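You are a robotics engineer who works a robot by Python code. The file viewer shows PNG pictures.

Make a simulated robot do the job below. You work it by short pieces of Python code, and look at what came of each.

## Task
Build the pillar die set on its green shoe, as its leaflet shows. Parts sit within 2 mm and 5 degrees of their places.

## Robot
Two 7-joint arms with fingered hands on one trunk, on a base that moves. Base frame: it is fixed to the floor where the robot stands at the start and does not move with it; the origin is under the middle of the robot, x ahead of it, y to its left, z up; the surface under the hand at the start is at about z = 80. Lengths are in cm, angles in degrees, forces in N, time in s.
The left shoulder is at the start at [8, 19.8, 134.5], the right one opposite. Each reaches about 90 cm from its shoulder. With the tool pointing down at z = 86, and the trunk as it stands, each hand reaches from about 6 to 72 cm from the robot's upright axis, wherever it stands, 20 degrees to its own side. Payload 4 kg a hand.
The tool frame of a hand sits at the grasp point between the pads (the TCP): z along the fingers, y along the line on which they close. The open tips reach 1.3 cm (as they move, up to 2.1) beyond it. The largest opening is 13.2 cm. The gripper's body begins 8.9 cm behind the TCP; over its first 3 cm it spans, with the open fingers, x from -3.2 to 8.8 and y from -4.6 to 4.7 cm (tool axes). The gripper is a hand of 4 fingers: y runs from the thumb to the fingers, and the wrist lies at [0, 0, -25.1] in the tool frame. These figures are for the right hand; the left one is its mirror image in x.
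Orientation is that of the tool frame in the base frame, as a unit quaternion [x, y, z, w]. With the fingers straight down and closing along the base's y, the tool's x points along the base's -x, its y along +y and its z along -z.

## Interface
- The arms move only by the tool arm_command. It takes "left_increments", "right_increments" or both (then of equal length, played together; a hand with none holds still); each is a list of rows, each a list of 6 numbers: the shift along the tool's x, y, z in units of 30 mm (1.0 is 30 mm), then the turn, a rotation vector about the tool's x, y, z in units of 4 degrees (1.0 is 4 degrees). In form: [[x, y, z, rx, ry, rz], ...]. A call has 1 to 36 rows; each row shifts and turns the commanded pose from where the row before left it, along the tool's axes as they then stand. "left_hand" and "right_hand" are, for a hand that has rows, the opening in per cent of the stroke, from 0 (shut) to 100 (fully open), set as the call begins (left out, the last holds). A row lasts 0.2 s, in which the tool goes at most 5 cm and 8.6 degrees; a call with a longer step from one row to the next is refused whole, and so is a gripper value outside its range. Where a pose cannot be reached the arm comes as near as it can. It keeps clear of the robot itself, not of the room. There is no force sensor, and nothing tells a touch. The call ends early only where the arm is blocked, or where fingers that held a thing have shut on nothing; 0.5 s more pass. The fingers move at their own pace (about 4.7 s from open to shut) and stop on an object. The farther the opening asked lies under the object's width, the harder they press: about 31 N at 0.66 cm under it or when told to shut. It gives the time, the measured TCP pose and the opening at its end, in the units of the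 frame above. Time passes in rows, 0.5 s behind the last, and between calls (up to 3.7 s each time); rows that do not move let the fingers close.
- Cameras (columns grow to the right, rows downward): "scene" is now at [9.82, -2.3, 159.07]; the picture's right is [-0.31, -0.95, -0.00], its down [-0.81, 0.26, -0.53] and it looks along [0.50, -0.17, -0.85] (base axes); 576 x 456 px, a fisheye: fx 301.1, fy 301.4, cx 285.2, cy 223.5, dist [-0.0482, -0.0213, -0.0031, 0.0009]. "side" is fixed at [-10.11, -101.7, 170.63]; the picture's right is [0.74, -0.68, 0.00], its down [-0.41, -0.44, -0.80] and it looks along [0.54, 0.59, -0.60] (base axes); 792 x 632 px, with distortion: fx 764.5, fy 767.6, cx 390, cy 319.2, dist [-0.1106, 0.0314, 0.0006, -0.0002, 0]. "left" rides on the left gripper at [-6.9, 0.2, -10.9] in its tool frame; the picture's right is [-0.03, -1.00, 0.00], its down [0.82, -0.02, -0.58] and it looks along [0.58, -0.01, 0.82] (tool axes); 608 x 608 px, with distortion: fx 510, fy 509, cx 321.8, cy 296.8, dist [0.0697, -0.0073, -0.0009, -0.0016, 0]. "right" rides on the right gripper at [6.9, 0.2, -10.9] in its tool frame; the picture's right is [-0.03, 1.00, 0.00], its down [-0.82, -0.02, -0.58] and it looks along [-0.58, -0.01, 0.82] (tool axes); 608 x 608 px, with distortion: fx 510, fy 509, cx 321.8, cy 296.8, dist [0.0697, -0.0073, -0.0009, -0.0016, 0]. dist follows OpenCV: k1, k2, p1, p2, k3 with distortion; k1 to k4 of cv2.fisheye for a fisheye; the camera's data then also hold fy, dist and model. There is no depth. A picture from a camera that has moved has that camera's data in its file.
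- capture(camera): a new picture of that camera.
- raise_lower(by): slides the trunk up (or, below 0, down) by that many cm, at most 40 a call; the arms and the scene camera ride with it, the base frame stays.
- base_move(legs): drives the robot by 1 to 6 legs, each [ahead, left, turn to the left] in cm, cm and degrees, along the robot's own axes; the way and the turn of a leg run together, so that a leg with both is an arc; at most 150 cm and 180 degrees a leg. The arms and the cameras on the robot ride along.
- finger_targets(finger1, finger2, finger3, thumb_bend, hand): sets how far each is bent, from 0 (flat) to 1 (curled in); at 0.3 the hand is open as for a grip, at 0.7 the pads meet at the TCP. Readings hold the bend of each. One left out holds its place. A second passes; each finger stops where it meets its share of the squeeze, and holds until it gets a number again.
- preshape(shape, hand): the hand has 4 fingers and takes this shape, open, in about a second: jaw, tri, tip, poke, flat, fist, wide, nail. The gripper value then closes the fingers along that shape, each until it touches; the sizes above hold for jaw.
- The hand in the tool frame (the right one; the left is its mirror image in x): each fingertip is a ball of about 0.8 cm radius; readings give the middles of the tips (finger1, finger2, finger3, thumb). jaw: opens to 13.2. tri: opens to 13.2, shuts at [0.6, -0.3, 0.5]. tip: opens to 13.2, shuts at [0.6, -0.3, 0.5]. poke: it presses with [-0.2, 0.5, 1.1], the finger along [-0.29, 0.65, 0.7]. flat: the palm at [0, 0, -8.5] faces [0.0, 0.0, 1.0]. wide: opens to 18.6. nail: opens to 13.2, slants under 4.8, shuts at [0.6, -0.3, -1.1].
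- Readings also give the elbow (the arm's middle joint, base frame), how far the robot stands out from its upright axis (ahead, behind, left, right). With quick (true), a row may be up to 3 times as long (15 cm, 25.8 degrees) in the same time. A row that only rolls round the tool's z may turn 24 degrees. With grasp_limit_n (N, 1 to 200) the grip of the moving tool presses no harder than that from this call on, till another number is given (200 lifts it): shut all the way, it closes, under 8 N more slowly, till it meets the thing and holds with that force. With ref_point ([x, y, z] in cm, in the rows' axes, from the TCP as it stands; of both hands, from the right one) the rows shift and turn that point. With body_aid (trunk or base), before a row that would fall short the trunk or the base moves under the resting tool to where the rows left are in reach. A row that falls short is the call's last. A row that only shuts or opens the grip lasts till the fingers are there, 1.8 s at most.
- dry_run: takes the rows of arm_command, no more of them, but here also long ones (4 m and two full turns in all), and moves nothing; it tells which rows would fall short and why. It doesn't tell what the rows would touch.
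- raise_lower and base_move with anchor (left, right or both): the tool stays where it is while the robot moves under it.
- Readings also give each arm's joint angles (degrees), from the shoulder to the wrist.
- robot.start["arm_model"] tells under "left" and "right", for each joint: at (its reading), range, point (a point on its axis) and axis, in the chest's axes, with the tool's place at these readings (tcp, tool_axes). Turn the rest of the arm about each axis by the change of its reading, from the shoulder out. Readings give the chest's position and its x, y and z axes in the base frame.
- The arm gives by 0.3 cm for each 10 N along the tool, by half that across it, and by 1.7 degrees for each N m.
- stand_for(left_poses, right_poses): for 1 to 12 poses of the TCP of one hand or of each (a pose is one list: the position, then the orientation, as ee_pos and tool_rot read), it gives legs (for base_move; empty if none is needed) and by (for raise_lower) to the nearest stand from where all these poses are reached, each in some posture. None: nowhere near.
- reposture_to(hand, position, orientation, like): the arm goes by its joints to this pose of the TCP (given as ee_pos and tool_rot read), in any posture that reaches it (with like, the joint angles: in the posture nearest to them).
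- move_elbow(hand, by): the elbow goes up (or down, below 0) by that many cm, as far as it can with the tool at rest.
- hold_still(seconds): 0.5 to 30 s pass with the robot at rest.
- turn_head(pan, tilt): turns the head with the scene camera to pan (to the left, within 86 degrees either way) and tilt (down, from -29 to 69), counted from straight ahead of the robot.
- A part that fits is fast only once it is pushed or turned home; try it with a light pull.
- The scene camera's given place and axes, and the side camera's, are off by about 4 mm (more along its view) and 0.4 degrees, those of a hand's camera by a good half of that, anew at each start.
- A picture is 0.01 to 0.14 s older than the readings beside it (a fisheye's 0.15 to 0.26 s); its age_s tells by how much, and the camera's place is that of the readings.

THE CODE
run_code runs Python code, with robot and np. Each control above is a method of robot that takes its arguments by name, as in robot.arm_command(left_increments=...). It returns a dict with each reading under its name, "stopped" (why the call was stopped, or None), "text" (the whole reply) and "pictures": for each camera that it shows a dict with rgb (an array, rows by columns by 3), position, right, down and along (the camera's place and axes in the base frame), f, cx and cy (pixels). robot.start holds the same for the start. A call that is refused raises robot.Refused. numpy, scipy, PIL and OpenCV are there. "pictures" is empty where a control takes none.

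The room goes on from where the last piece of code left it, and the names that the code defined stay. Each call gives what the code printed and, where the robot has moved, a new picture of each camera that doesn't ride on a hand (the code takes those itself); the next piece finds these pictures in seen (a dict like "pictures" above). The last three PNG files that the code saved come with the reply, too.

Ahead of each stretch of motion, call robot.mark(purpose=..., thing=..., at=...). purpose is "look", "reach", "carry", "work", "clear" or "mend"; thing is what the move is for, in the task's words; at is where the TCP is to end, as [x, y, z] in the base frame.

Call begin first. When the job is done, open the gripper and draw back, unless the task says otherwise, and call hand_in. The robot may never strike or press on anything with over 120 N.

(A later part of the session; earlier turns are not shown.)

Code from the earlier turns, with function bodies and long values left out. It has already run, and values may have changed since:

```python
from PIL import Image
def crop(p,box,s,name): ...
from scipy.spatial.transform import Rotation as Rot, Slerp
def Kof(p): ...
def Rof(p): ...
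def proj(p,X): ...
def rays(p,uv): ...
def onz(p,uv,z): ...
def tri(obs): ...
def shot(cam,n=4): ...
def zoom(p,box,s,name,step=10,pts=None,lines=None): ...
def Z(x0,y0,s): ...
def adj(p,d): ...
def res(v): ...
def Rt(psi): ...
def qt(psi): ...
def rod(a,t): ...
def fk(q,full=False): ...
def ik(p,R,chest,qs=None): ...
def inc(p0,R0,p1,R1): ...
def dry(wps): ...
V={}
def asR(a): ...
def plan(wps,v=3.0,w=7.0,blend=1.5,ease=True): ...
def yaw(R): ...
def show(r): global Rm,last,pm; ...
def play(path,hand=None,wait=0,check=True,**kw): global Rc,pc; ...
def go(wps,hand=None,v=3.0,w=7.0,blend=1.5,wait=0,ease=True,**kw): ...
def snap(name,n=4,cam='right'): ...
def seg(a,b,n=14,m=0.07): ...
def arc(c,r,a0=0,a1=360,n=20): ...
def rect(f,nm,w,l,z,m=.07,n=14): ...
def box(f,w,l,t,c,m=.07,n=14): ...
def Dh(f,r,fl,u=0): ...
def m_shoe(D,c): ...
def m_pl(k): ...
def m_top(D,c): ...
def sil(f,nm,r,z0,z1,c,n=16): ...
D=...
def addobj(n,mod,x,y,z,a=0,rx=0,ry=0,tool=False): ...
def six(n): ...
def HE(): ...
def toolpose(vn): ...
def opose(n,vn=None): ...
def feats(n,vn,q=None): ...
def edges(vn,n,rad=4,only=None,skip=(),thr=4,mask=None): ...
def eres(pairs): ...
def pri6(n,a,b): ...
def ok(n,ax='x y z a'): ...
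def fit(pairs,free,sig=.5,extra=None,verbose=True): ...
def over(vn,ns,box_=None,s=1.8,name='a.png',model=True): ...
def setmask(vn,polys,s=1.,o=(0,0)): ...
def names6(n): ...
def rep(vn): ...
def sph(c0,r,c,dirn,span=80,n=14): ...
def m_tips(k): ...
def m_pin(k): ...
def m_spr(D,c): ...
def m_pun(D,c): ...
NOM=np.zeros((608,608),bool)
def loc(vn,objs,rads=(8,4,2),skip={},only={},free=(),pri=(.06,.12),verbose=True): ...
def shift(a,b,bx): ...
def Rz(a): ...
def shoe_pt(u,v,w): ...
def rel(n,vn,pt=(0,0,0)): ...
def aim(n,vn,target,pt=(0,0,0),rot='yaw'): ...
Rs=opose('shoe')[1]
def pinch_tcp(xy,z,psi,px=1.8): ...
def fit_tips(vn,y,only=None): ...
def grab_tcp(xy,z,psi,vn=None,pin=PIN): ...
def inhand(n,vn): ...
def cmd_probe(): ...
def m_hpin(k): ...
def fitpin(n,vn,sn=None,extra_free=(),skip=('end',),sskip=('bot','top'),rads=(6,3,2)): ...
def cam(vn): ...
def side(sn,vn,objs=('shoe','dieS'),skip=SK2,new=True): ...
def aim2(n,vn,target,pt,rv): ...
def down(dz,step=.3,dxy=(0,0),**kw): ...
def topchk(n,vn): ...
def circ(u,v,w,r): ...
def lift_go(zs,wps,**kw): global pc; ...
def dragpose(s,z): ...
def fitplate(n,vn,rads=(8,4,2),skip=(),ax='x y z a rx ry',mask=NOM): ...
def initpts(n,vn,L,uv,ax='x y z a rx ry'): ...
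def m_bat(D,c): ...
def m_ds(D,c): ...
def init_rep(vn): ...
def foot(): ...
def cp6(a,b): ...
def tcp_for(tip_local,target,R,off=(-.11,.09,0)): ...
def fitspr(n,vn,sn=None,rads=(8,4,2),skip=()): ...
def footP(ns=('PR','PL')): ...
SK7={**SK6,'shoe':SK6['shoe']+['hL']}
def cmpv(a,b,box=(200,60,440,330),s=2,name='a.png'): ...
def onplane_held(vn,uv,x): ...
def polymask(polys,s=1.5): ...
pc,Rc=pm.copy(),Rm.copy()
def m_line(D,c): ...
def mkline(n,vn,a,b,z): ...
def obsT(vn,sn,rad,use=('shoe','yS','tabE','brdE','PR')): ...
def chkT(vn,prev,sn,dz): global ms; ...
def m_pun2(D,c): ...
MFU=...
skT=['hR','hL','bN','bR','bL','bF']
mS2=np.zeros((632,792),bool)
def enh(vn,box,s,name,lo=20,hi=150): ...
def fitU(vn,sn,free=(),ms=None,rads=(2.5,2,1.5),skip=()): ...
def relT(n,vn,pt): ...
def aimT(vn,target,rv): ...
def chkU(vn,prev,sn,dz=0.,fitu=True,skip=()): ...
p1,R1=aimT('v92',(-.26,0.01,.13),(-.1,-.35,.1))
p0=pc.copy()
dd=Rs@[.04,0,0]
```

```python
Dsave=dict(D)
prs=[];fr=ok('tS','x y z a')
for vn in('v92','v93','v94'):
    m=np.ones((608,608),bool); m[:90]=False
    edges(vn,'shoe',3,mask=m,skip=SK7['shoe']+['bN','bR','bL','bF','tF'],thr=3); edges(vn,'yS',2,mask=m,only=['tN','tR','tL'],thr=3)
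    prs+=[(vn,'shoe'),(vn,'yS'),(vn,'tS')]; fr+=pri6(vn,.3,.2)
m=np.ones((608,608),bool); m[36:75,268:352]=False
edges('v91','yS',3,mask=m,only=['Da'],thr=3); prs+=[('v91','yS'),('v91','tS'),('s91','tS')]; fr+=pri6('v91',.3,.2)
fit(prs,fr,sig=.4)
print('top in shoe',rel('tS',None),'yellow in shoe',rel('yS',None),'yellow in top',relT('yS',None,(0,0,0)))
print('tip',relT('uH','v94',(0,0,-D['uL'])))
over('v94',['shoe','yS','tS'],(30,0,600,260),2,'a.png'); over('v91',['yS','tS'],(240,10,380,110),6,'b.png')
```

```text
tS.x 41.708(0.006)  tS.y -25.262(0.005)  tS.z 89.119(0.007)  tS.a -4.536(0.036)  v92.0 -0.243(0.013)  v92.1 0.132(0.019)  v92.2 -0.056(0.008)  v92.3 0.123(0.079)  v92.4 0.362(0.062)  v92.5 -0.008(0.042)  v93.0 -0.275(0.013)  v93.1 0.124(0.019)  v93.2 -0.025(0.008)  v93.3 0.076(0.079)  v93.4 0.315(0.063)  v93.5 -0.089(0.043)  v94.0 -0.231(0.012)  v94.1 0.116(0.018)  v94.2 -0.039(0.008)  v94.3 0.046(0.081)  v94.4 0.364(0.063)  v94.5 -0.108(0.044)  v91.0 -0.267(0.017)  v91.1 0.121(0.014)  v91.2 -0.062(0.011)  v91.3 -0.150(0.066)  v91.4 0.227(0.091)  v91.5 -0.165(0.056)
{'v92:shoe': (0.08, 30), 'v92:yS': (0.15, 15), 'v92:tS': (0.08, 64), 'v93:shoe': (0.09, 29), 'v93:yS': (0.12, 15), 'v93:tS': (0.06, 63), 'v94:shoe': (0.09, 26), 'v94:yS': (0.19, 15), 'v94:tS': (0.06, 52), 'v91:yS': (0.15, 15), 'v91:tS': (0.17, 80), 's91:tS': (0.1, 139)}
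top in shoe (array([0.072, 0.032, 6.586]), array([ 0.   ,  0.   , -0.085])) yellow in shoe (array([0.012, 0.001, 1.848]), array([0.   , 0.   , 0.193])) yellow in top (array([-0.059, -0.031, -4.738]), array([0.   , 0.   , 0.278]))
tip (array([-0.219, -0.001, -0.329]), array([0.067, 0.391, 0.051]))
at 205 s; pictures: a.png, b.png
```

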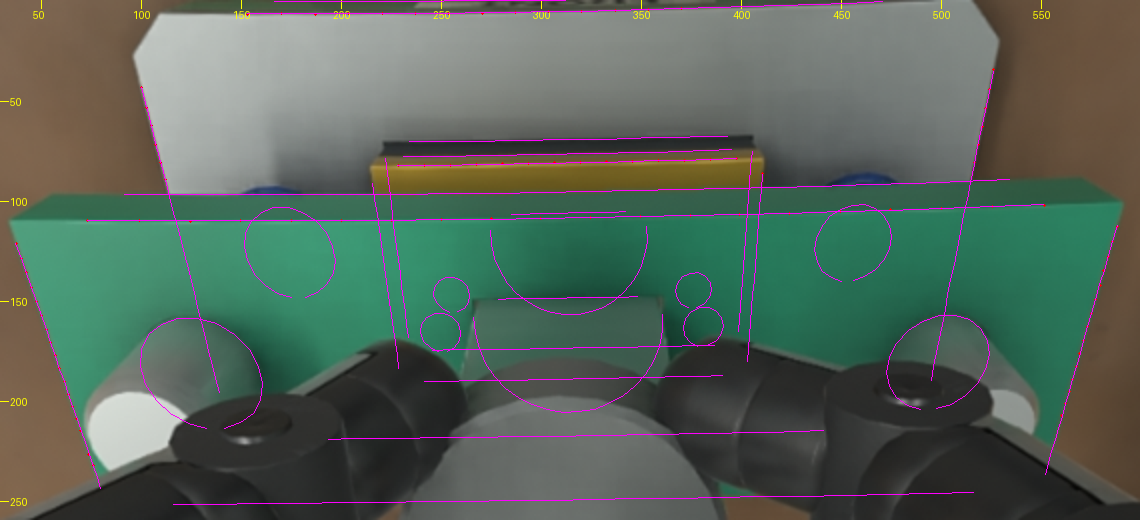

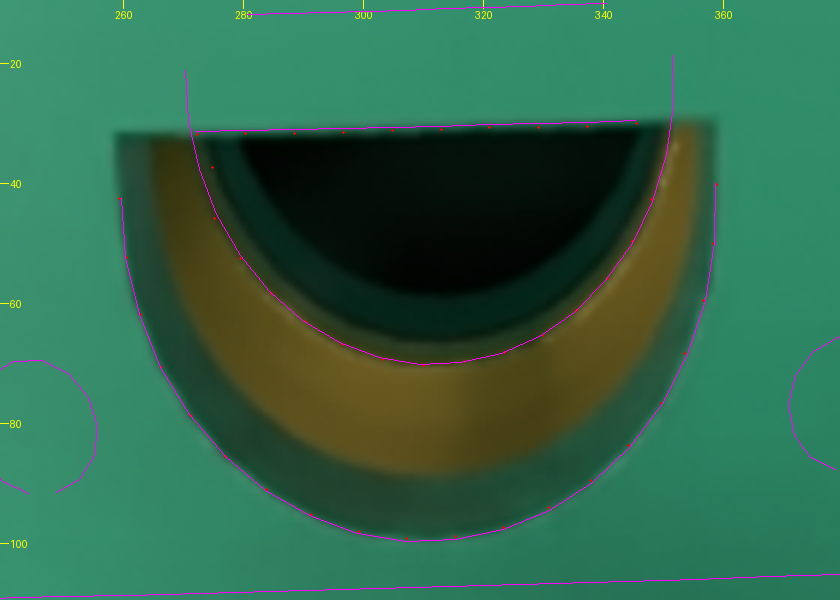

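```python
p0=pc.copy(); dd=Rs@[-.06,-.015,0]
r=play([(p0+dd*min(1,z/2)+[0,0,-z],Rc) for z in (.2,.5,.9,1.35,1.8,2.3,2.8,3.25,3.65,3.95,4.15)])
snap('v95',8); cp6('v94','v95'); V['v95']['mask']=MFU
V['s95']=shot('side',16); V['s95']['with']='v95'; D['s95.u'],D['s95.v']=-.085,-.06
def locU(vn):
    m=MFU.copy(); m[172:345,225:400]=True; m[200:]=True
    m2=np.ones((608,608),bool); m2[:125]=False
    for rad in (6,3,2):
        edges(vn,'tS',rad,mask=m,skip=skT+['Da','Df'],thr=3); edges(vn,'shoe',rad,mask=m2,skip=SK7['shoe']+['bN','bR','bL','bF','tF'],thr=3)
        fit([(vn,'tS'),(vn,'shoe')],pri6(vn,.3,.2),sig=max(.5,rad/4),verbose=rad==2)
    print('tip',relT('uH',vn,(0,0,-D['uL'])),'head',relT('uH',vn,(0,0,-1.1))[0])
    over(vn,['shoe','tS','uH'],(0,0,608,360),1.8,'a.png')
locU('v95')
cmpv('v94','v95',(180,100,440,380),1.8,'c.png')
```

```text
t 207.6 stopped None cmd [ 41.85  -25.449  90.563] -4.02 meas [ 41.76 -25.29  90.48] d [-0.09   0.159 -0.083] drot [ 0.036  0.52  -0.11 ] gap 2.07 bend [0.64, 0.68, 0.68, 0.63]
   tips [[1.83, 1.84, 0.34], [-1.81, 1.23, 0.46], [-1.81, -1.27, 0.36], [1.88, -1.92, 0.54]] q [9.5, -25.8, 56.9, 80.0, 122.0, 145.5, 26.4] chest [0.25, -0.03, 135.66]
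v95 cam in cmd tool [  6.938   0.424 -10.816] in meas tool [  6.936   0.258 -10.837] rot [-0.018  0.3    0.067]
v95.0 -0.217(0.007)  v95.1 0.106(0.032)  v95.2 -0.040(0.012)  v95.3 0.186(0.159)  v95.4 0.410(0.051)  v95.5 -0.066(0.051)
{'v95:tS': (0.28, 19), 'v95:shoe': (0.08, 33)}
tip (array([-0.27 , -0.012, -4.48 ]), array([0.203, 0.448, 0.094])) head [-0.23  -0.03   0.658]
at 208 s; pictures: scene, side, v95.png, a.png, c.png
```

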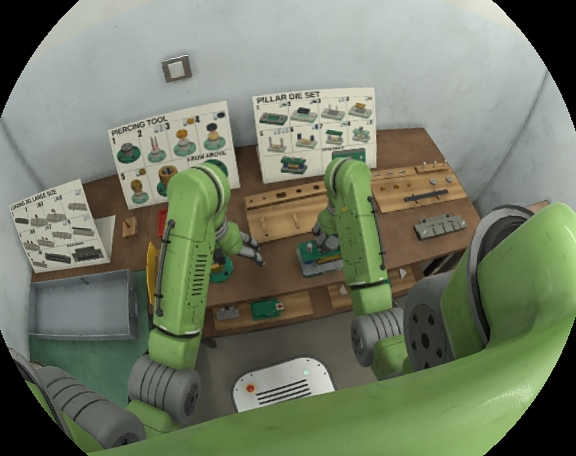

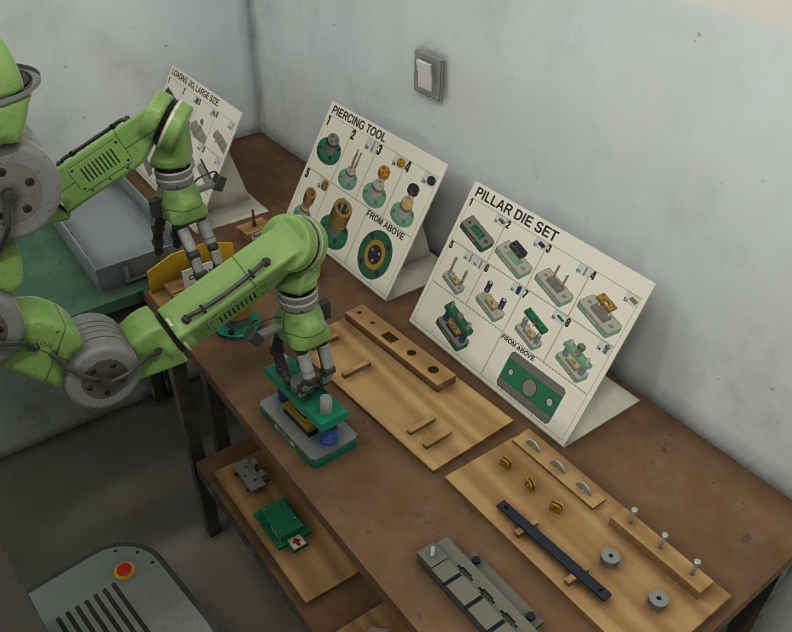

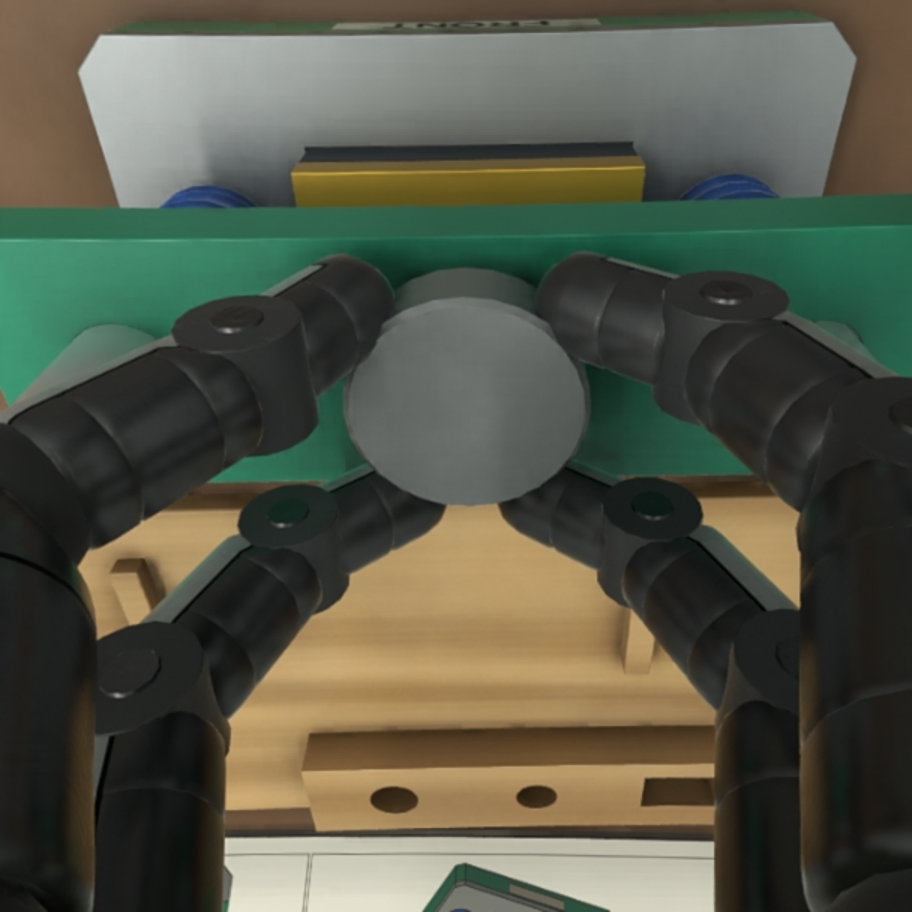

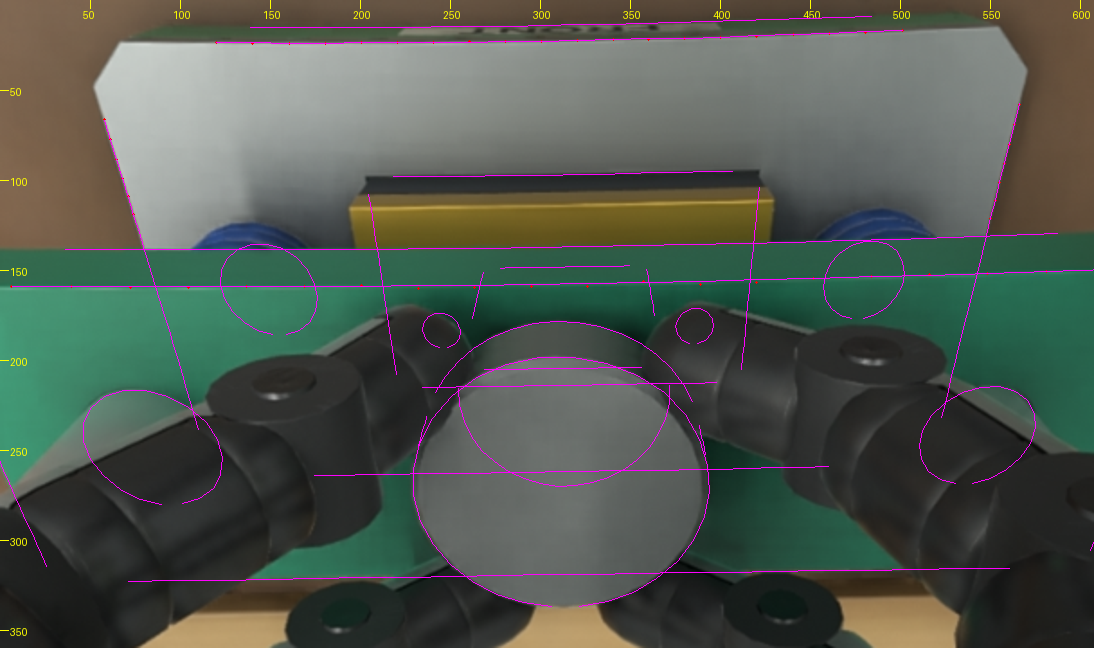

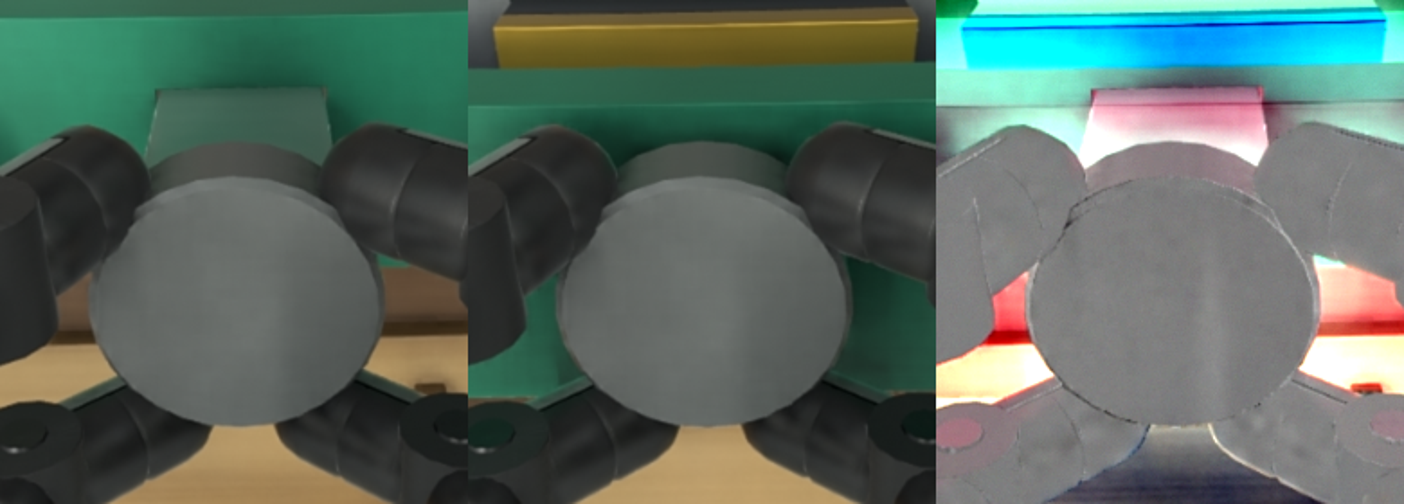

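```python
p0=pc.copy(); dd=Rs@[-.025,-.005,0]
r=play([(p0+dd+[0,0,-z],Rc) for z in (.08,.2,.33,.45)])
snap('v96',8); cp6('v95','v96'); V['v96']['mask']=MFU
locU('v96')
cmpv('v95','v96',(180,100,440,380),1.8,'c.png')
V['s96']=shot('side',16); V['s96']['with']='v96'; D['s96.u'],D['s96.v']=-.085,-.06
zoom(V['s96'],(255,350,355,460),8,'b.png',20)
```

```text
t 208.9 stopped None cmd [ 41.825 -25.452  90.113] -4.02 meas [ 41.75 -25.35  90.19] d [-0.075  0.102  0.077] drot [-0.079  0.525 -0.109] gap 2.11 bend [0.64, 0.68, 0.68, 0.62]
   tips [[1.83, 1.84, 0.34], [-1.81, 1.23, 0.46], [-1.81, -1.27, 0.36], [1.81, -1.88, 0.46]] q [9.4, -25.4, 55.9, 80.3, 122.6, 144.7, 27.2] chest [0.23, 0.01, 135.68]
v96 cam in cmd tool [  6.943   0.286 -11.036] in meas tool [  6.96    0.154 -10.897] rot [-0.005  0.218  0.051]
v96.0 -0.247(0.008)  v96.1 0.168(0.033)  v96.2 0.057(0.012)  v96.3 -0.057(0.167)  v96.4 0.279(0.056)  v96.5 -0.101(0.053)
{'v96:tS': (0.23, 18), 'v96:shoe': (0.09, 32)}
tip (array([-0.314,  0.019, -4.834]), array([-0.029,  0.299,  0.059])) head [-0.287  0.022  0.304]
at 209 s; pictures: scene, side, a.png, c.png, b.png
```

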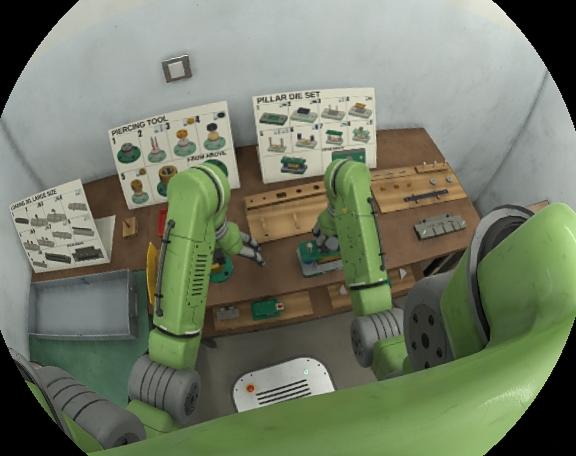

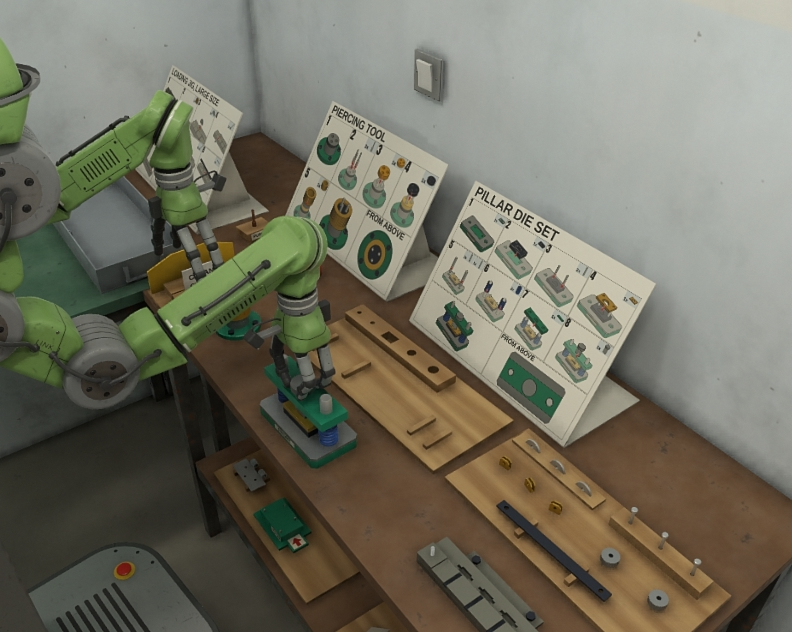

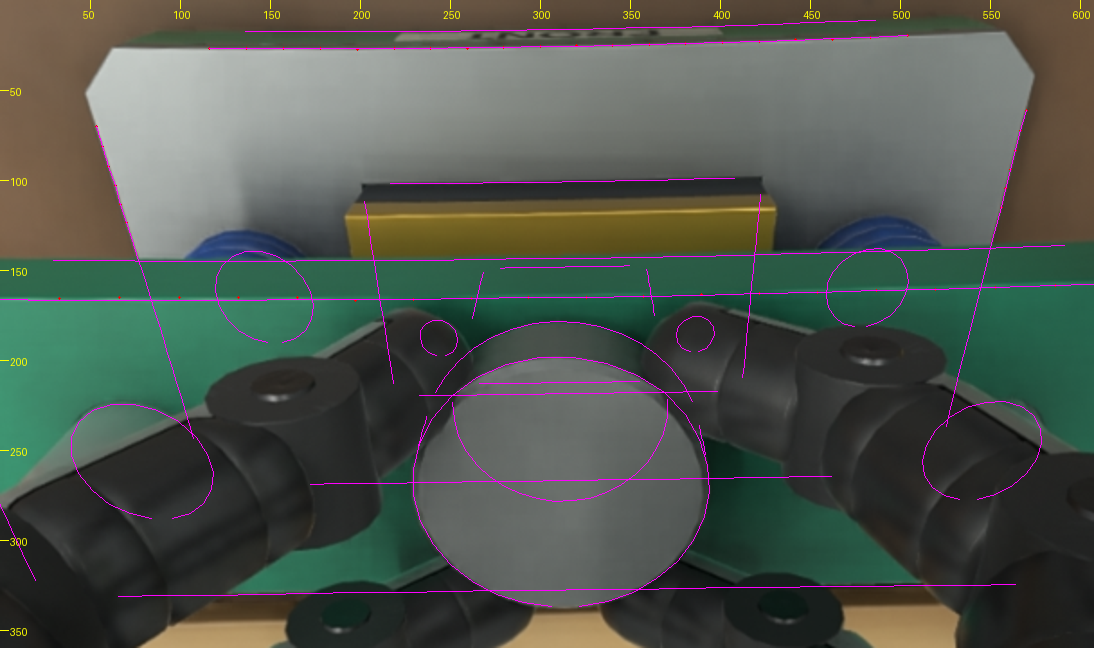

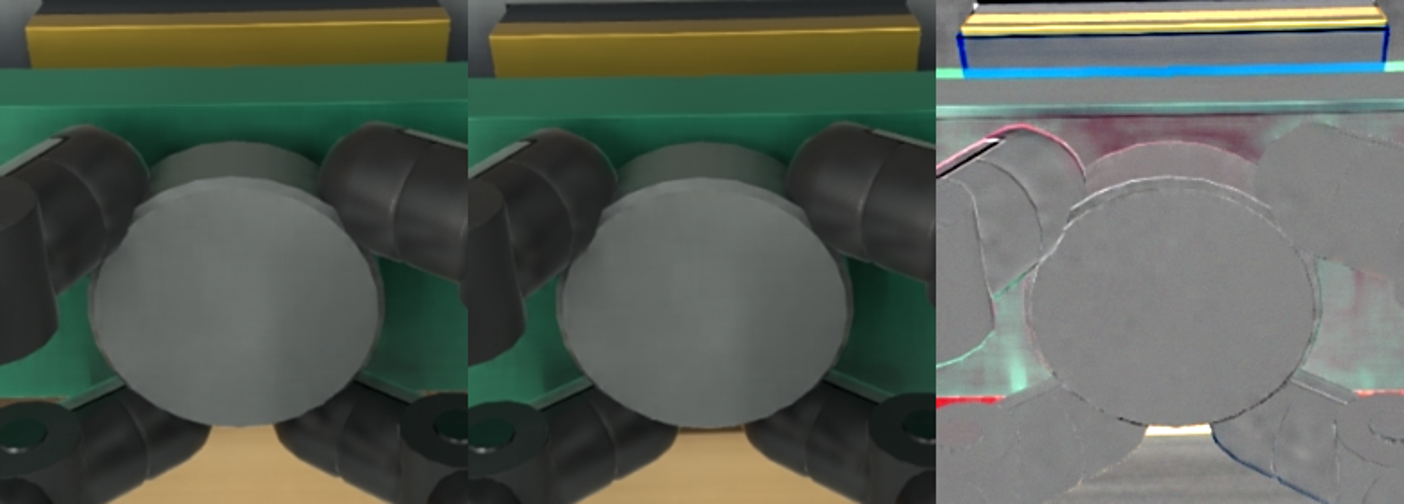

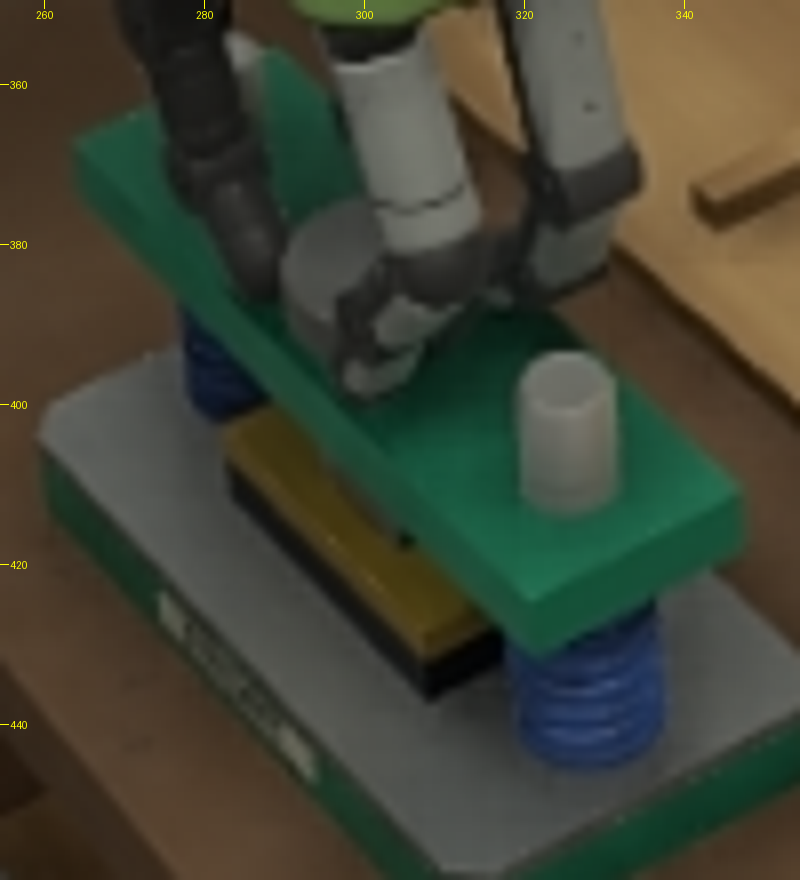

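```python
robot.mark(purpose='clear',thing='punch',at=[float(pc[0]),float(pc[1]),float(pc[2]+.15)])
r=play([(pc+[0,0,.08],Rc),(pc+[0,0,.14],Rc)],hand=26,wait=2)
snap('v97',8); cp6('v96','v97'); V['v97']['mask']=MFU
D['v97.2']-=.08
locU('v97')
def fitHead(vn,sn=None,ms=None,ax='x y z'):
    for rad in (6,3,2):
        edges(vn,'uS',rad,mask=NOM,thr=3,skip=['sA','sB']); prs=[(vn,'uS')]
        if sn: edges(sn,'uS',1.2,mask=ms,thr=2); prs.append((sn,'uS'))
        fit(prs,ok('uS',ax),sig=max(.4,rad/4),verbose=rad==2)
    print('head underside in plate',relT('uS',None,(0,0,-1.1)))
ts,Rs_=opose('tS'); addobj('uS','pun',*(ts+Rs_@[-.27,0,1.1]),-4.5)
fitHead('v97')
over('v97',['uS','tS'],(150,120,470,380),3,'a.png')
cmpv('v96','v97',(180,100,440,380),1.8,'c.png')
```

```text
t 211.0 stopped None cmd [ 41.825 -25.452  90.253] -4.02 meas [ 41.7  -25.37  90.35] d [-0.125  0.082  0.097] drot [ 0.138  0.173 -0.11 ] gap 3.43 bend [0.58, 0.58, 0.59, 0.6]
   tips [[1.74, 2.78, 0.63], [-1.73, 2.66, 0.57], [-1.76, -2.58, 0.66], [1.8, -2.72, 0.7]] q [9.5, -25.5, 56.1, 80.4, 122.5, 144.8, 27.0] chest [0.18, 0.04, 135.68]
v97 cam in cmd tool [  7.109   0.365 -10.986] in meas tool [  7.014   0.302 -10.866] rot [0.04  0.136 0.03 ]
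v97.0 -0.263(0.008)  v97.1 0.186(0.034)  v97.2 0.076(0.012)  v97.3 -0.093(0.171)  v97.4 0.105(0.055)  v97.5 -0.053(0.054)
{'v97:tS': (0.2, 17), 'v97:shoe': (0.06, 33)}
tip (array([-0.314,  0.033, -4.675]), array([-0.051,  0.122,  0.106])) head [-0.303  0.038  0.462]
uS.x 41.405(0.007)  uS.y -25.229(0.003)  uS.z 90.228(0.014)
{'v97:uS': (0.11, 46)}
head underside in plate (array([-0.304,  0.009,  0.009]), array([0.   , 0.   , 0.036]))
at 211 s; pictures: scene, side, v97.png, a.png, c.png
```

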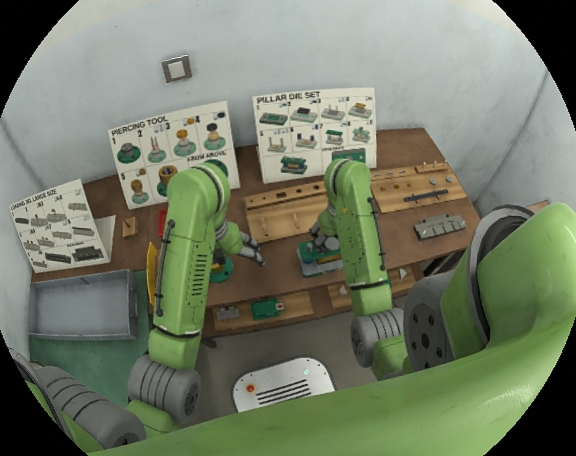

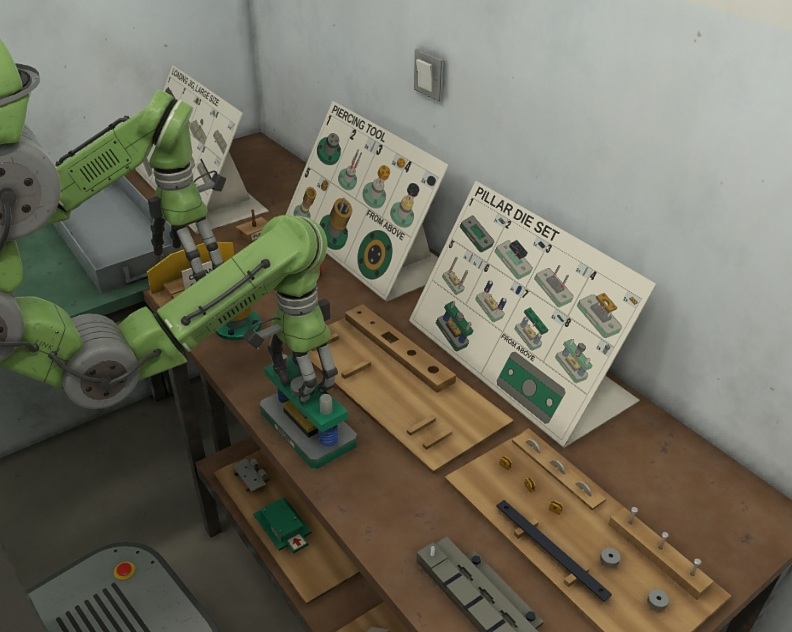

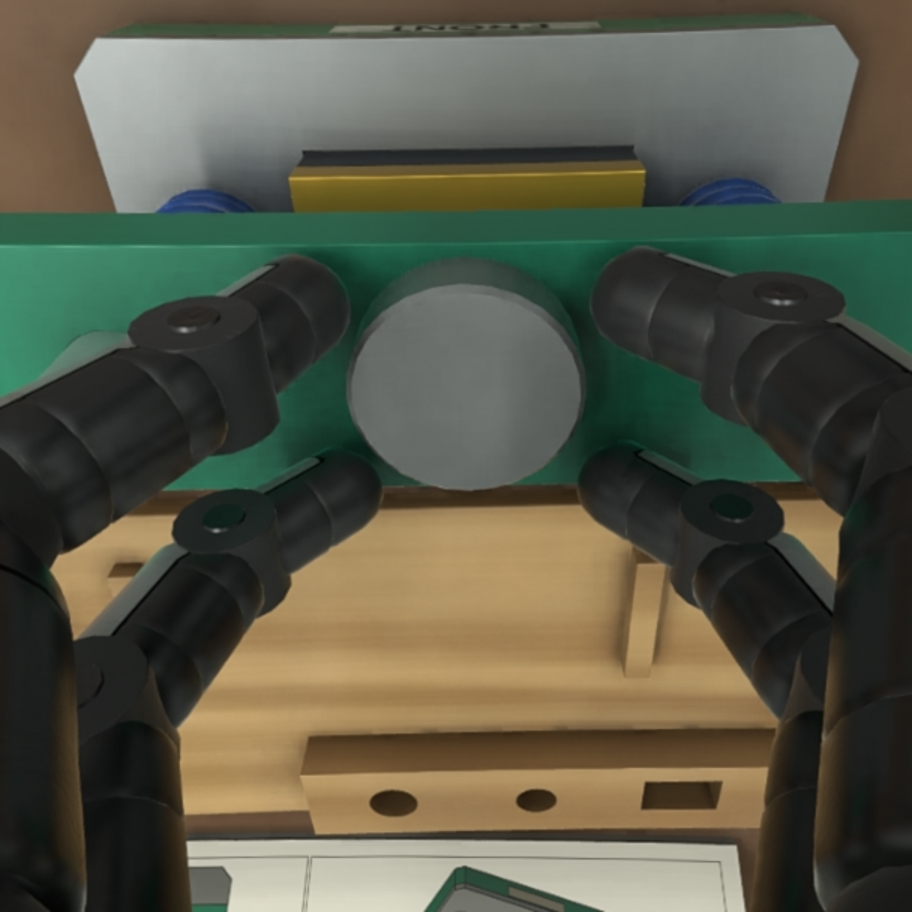

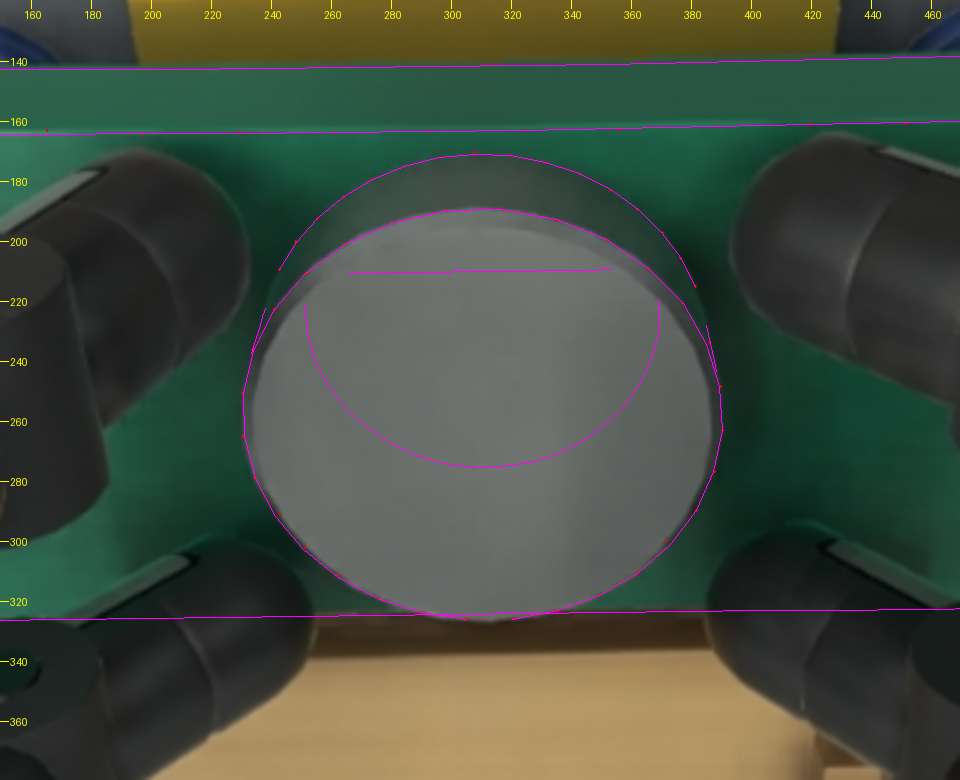

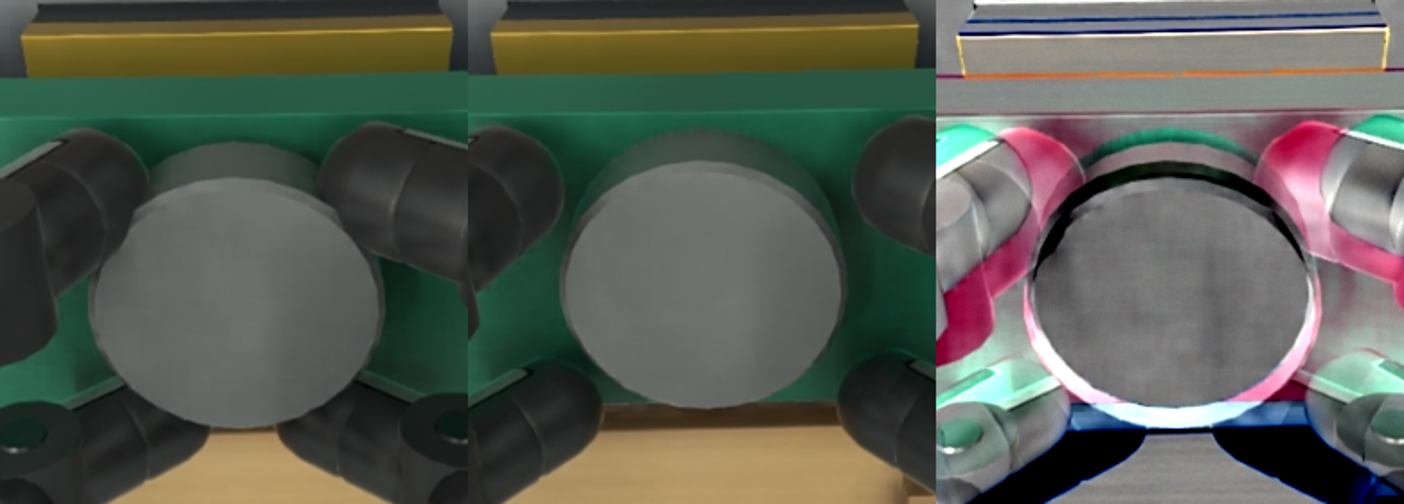

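```python
end=np.array([48.5,-29.5,102.])
print(dry([(pc+[.3,0,4.6],-4),(end,-4)]))
robot.mark(purpose='clear',thing='pillar die set',at=[float(x) for x in end])
p0=pc.copy()
r=play([(p0+[0.015*z*z,0,z],Rc) for z in (.4,1.2,2.4,3.7,4.6)])
r=go([(end,-4)],hand=100,wait=4)
snap('v98',8); init_rep('v98')
V['s98']=shot('side',16); V['s98']['with']='v98'; D['s98.u'],D['s98.v']=-.085,-.06
zoom(V['s98'],(250,340,370,475),7,'b.png',20)
```

```text
every row is in reach
t 212.6 stopped None cmd [ 42.142 -25.452  94.853] -4.02 meas [ 42.02 -25.35  94.65] d [-0.122  0.102 -0.203] drot [ 0.142  0.287 -0.11 ] gap 3.47 bend [0.6, 0.6, 0.6, 0.59]
   tips [[1.72, 2.46, 0.47], [-1.75, 2.43, 0.47], [-1.71, -2.5, 0.49], [1.75, -2.49, 0.61]] q [9.4, -28.8, 68.5, 75.3, 114.3, 154.8, 18.8] chest [0.25, 0.0, 135.68]
t 214.4 stopped None cmd [ 48.5 -29.5 102. ] -4.0 meas [ 48.43 -29.32 101.92] d [-0.07  0.18 -0.08] drot [ 0.127  0.34  -0.013] gap 13.17 bend [0.3, 0.3, 0.3, 0.3]
   tips [[1.85, 7.42, 0.52], [-1.78, 7.43, 0.48], [-1.84, -7.44, 0.45], [1.79, -7.37, 0.54]] q [13.5, -14.2, 81.3, 50.4, 107.4, 162.4, 7.9] chest [0.24, -0.11, 135.63]
v98 cam in cmd tool [  7.048   0.149 -10.75 ] in meas tool [  7.031  -0.008 -10.788] rot [-0.075  0.21   0.088]
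at 214 s; pictures: scene, side, v98.png, b.png
```

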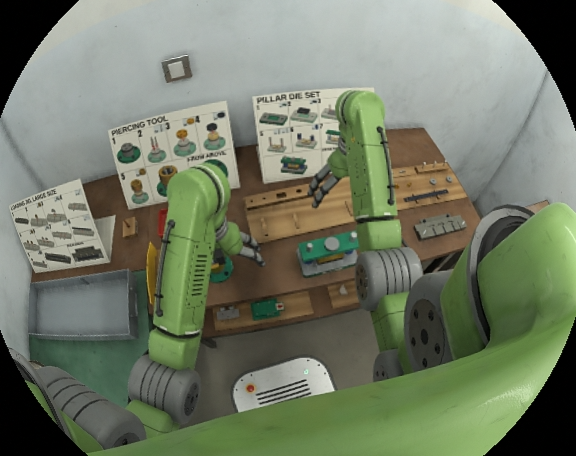

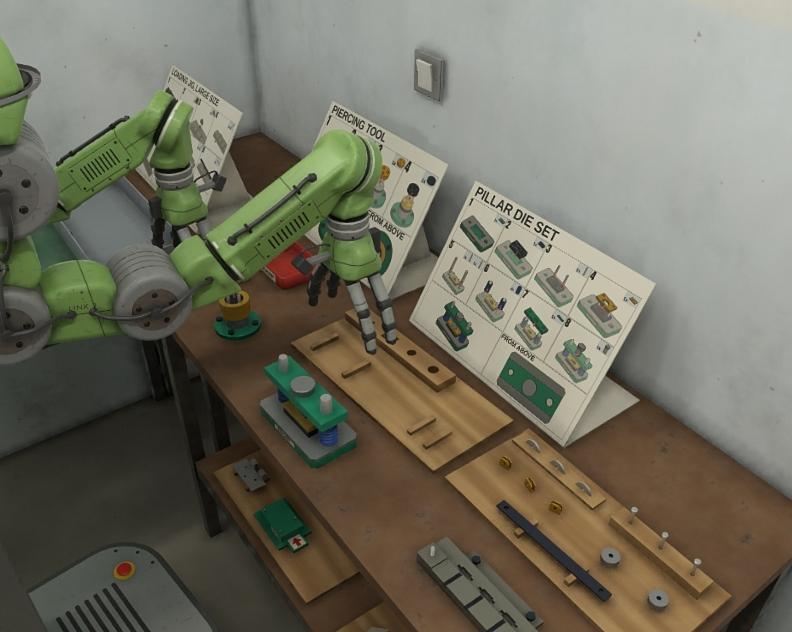

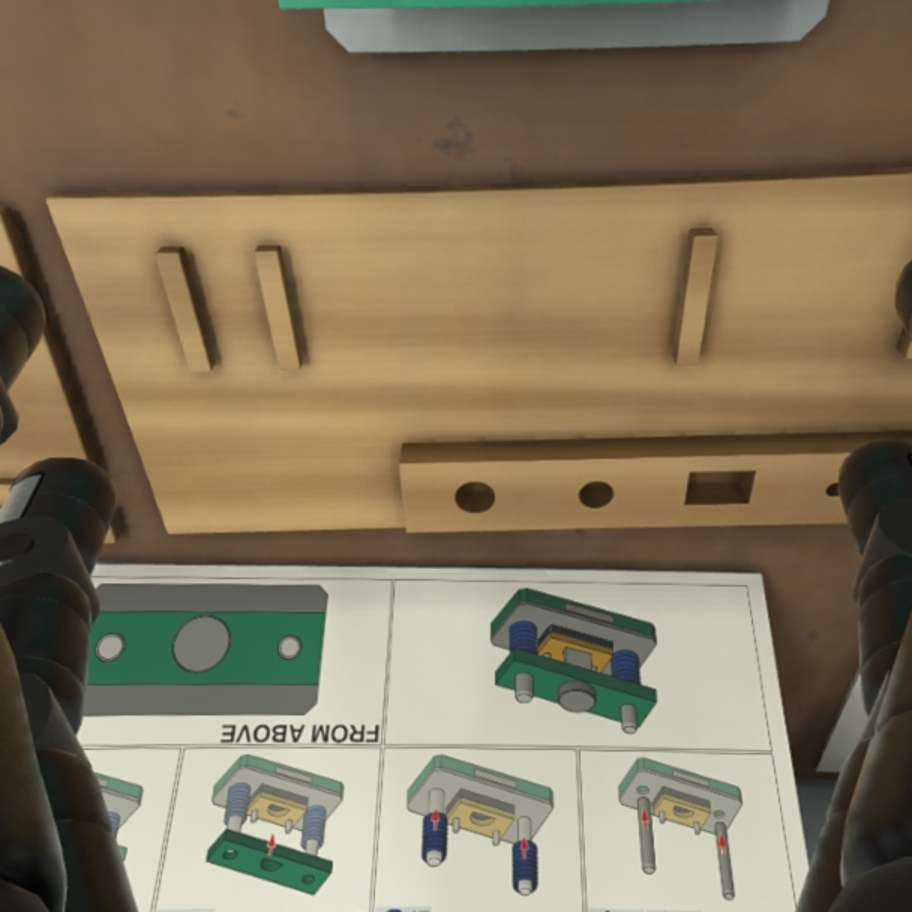

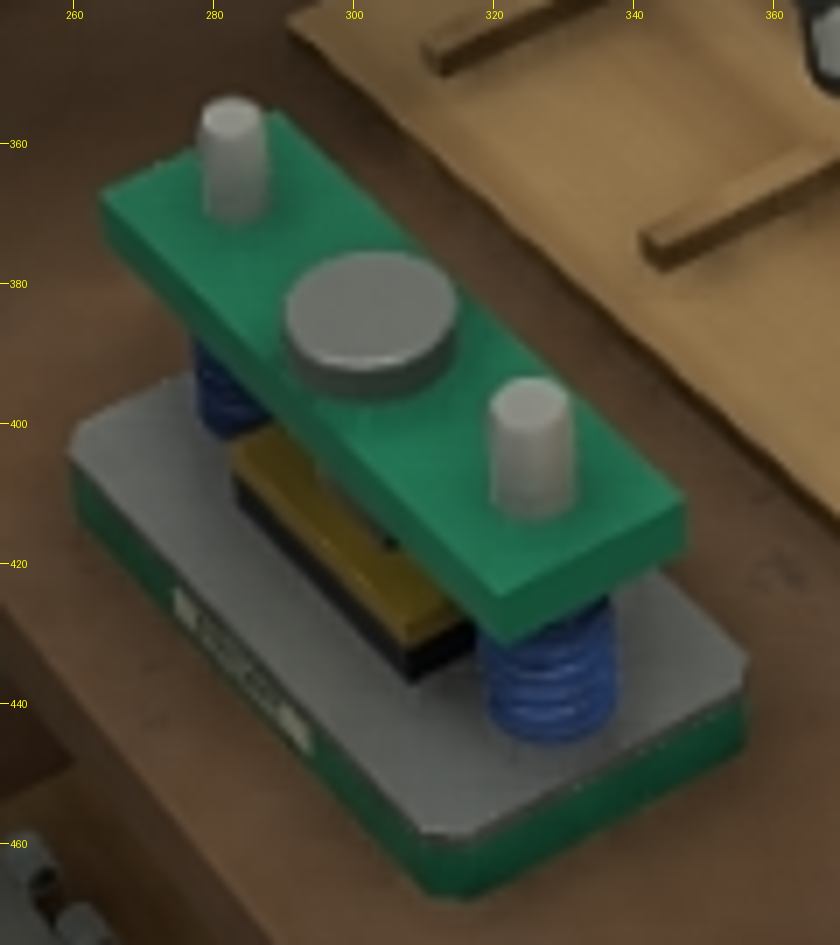

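```python
mS=np.zeros((632,792),bool); mS[352:372,277:290]=True; mS[373:398,288:317]=True
edges('s98','tS',1.5,mask=mS,skip=['hR','hL','Da','Df'],thr=3); fit([('s98','tS')],ok('tS','x y a'),sig=.25); print('top',rel('tS',None))
edges('s98','uS',1.2,thr=3,skip=['top']); fit([('s98','uS')],ok('uS','z'),sig=.25); print('punch',relT('uS',None,(0,0,-1.1)),rel('uS',None)[0])
for n in('PL','PR'):
    edges('s98',n,1.2,only=['top'],thr=2); fit([('s98',n)],ok(n,'x y'),sig=.3,verbose=False); print(n,rel(n,None)[0])
# springs' feet from v97
addobj('sR','spr',*shoe_pt(0,-6.2,5.0)); addobj('sL','spr',*shoe_pt(0,6.2,5.0))
over('v97',['sR','sL'],(80,100,550,170),3,'c.png')
im=Image.fromarray(V['v98']['rgb'][385:495,315:450]).rotate(180).resize((1080,880),Image.BICUBIC); im.save('a.png')
im=Image.fromarray(V['v98']['rgb'][380:485,45:230]).rotate(180).resize((1110,630),Image.BICUBIC); im.save('b.png')
```

```text
tS.x 41.676(0.007)  tS.y -25.269(0.008)  tS.a -4.645(0.080)
{'s98:tS': (0.08, 104)}
top (array([0.04 , 0.023, 6.586]), array([ 0.   ,  0.   , -0.194]))
uS.z 90.233(0.020)
{'s98:uS': (0.2, 24)}
punch (array([-0.273,  0.018,  0.014]), array([0.   , 0.   , 0.145])) [-0.233  0.041  7.7  ]
PL [0.002 6.079 9.248]
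PR [-0.003 -6.302  9.254]
at 214 s; pictures: c.png, a.png, b.png
```

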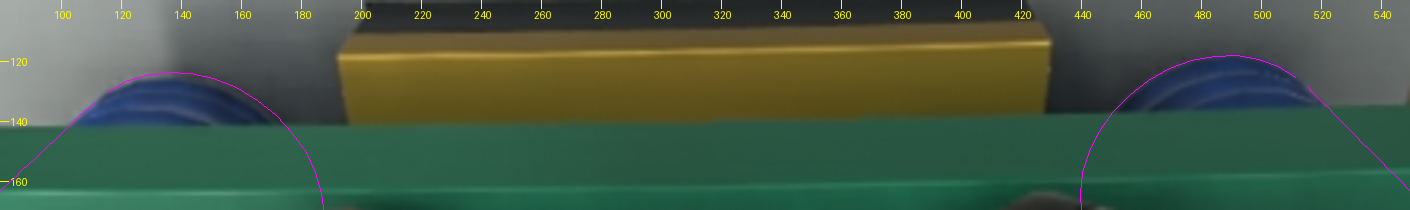

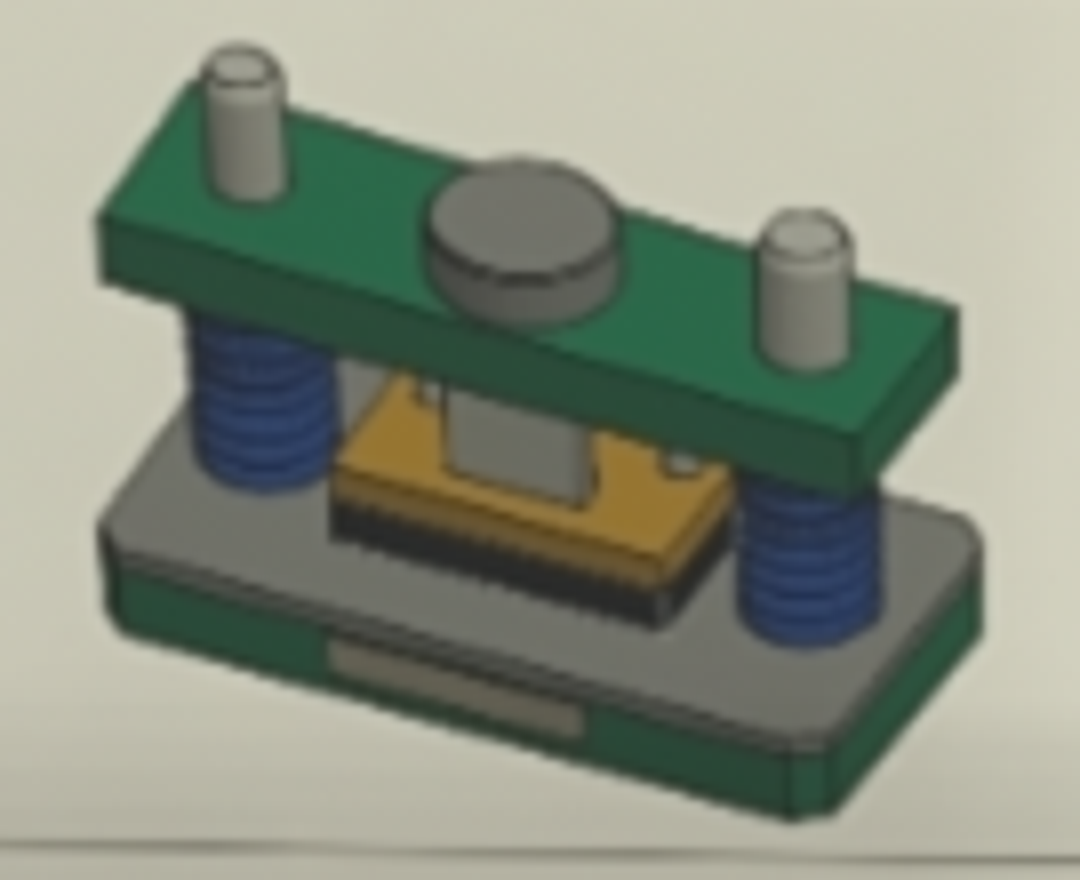

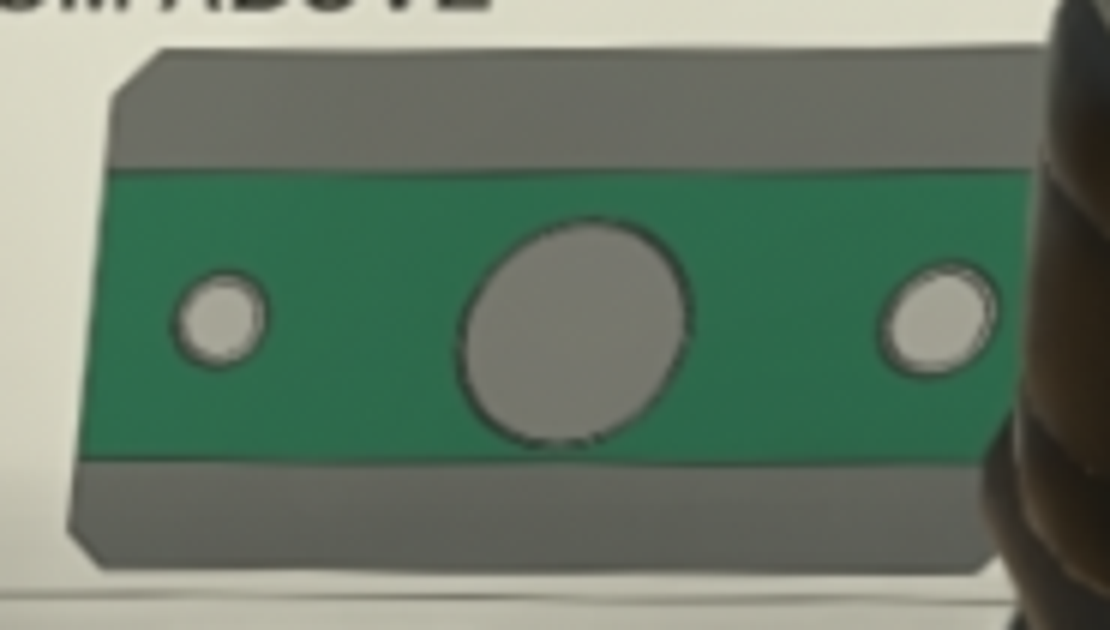

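Request:
hand_in()

```text
Handed in.
```

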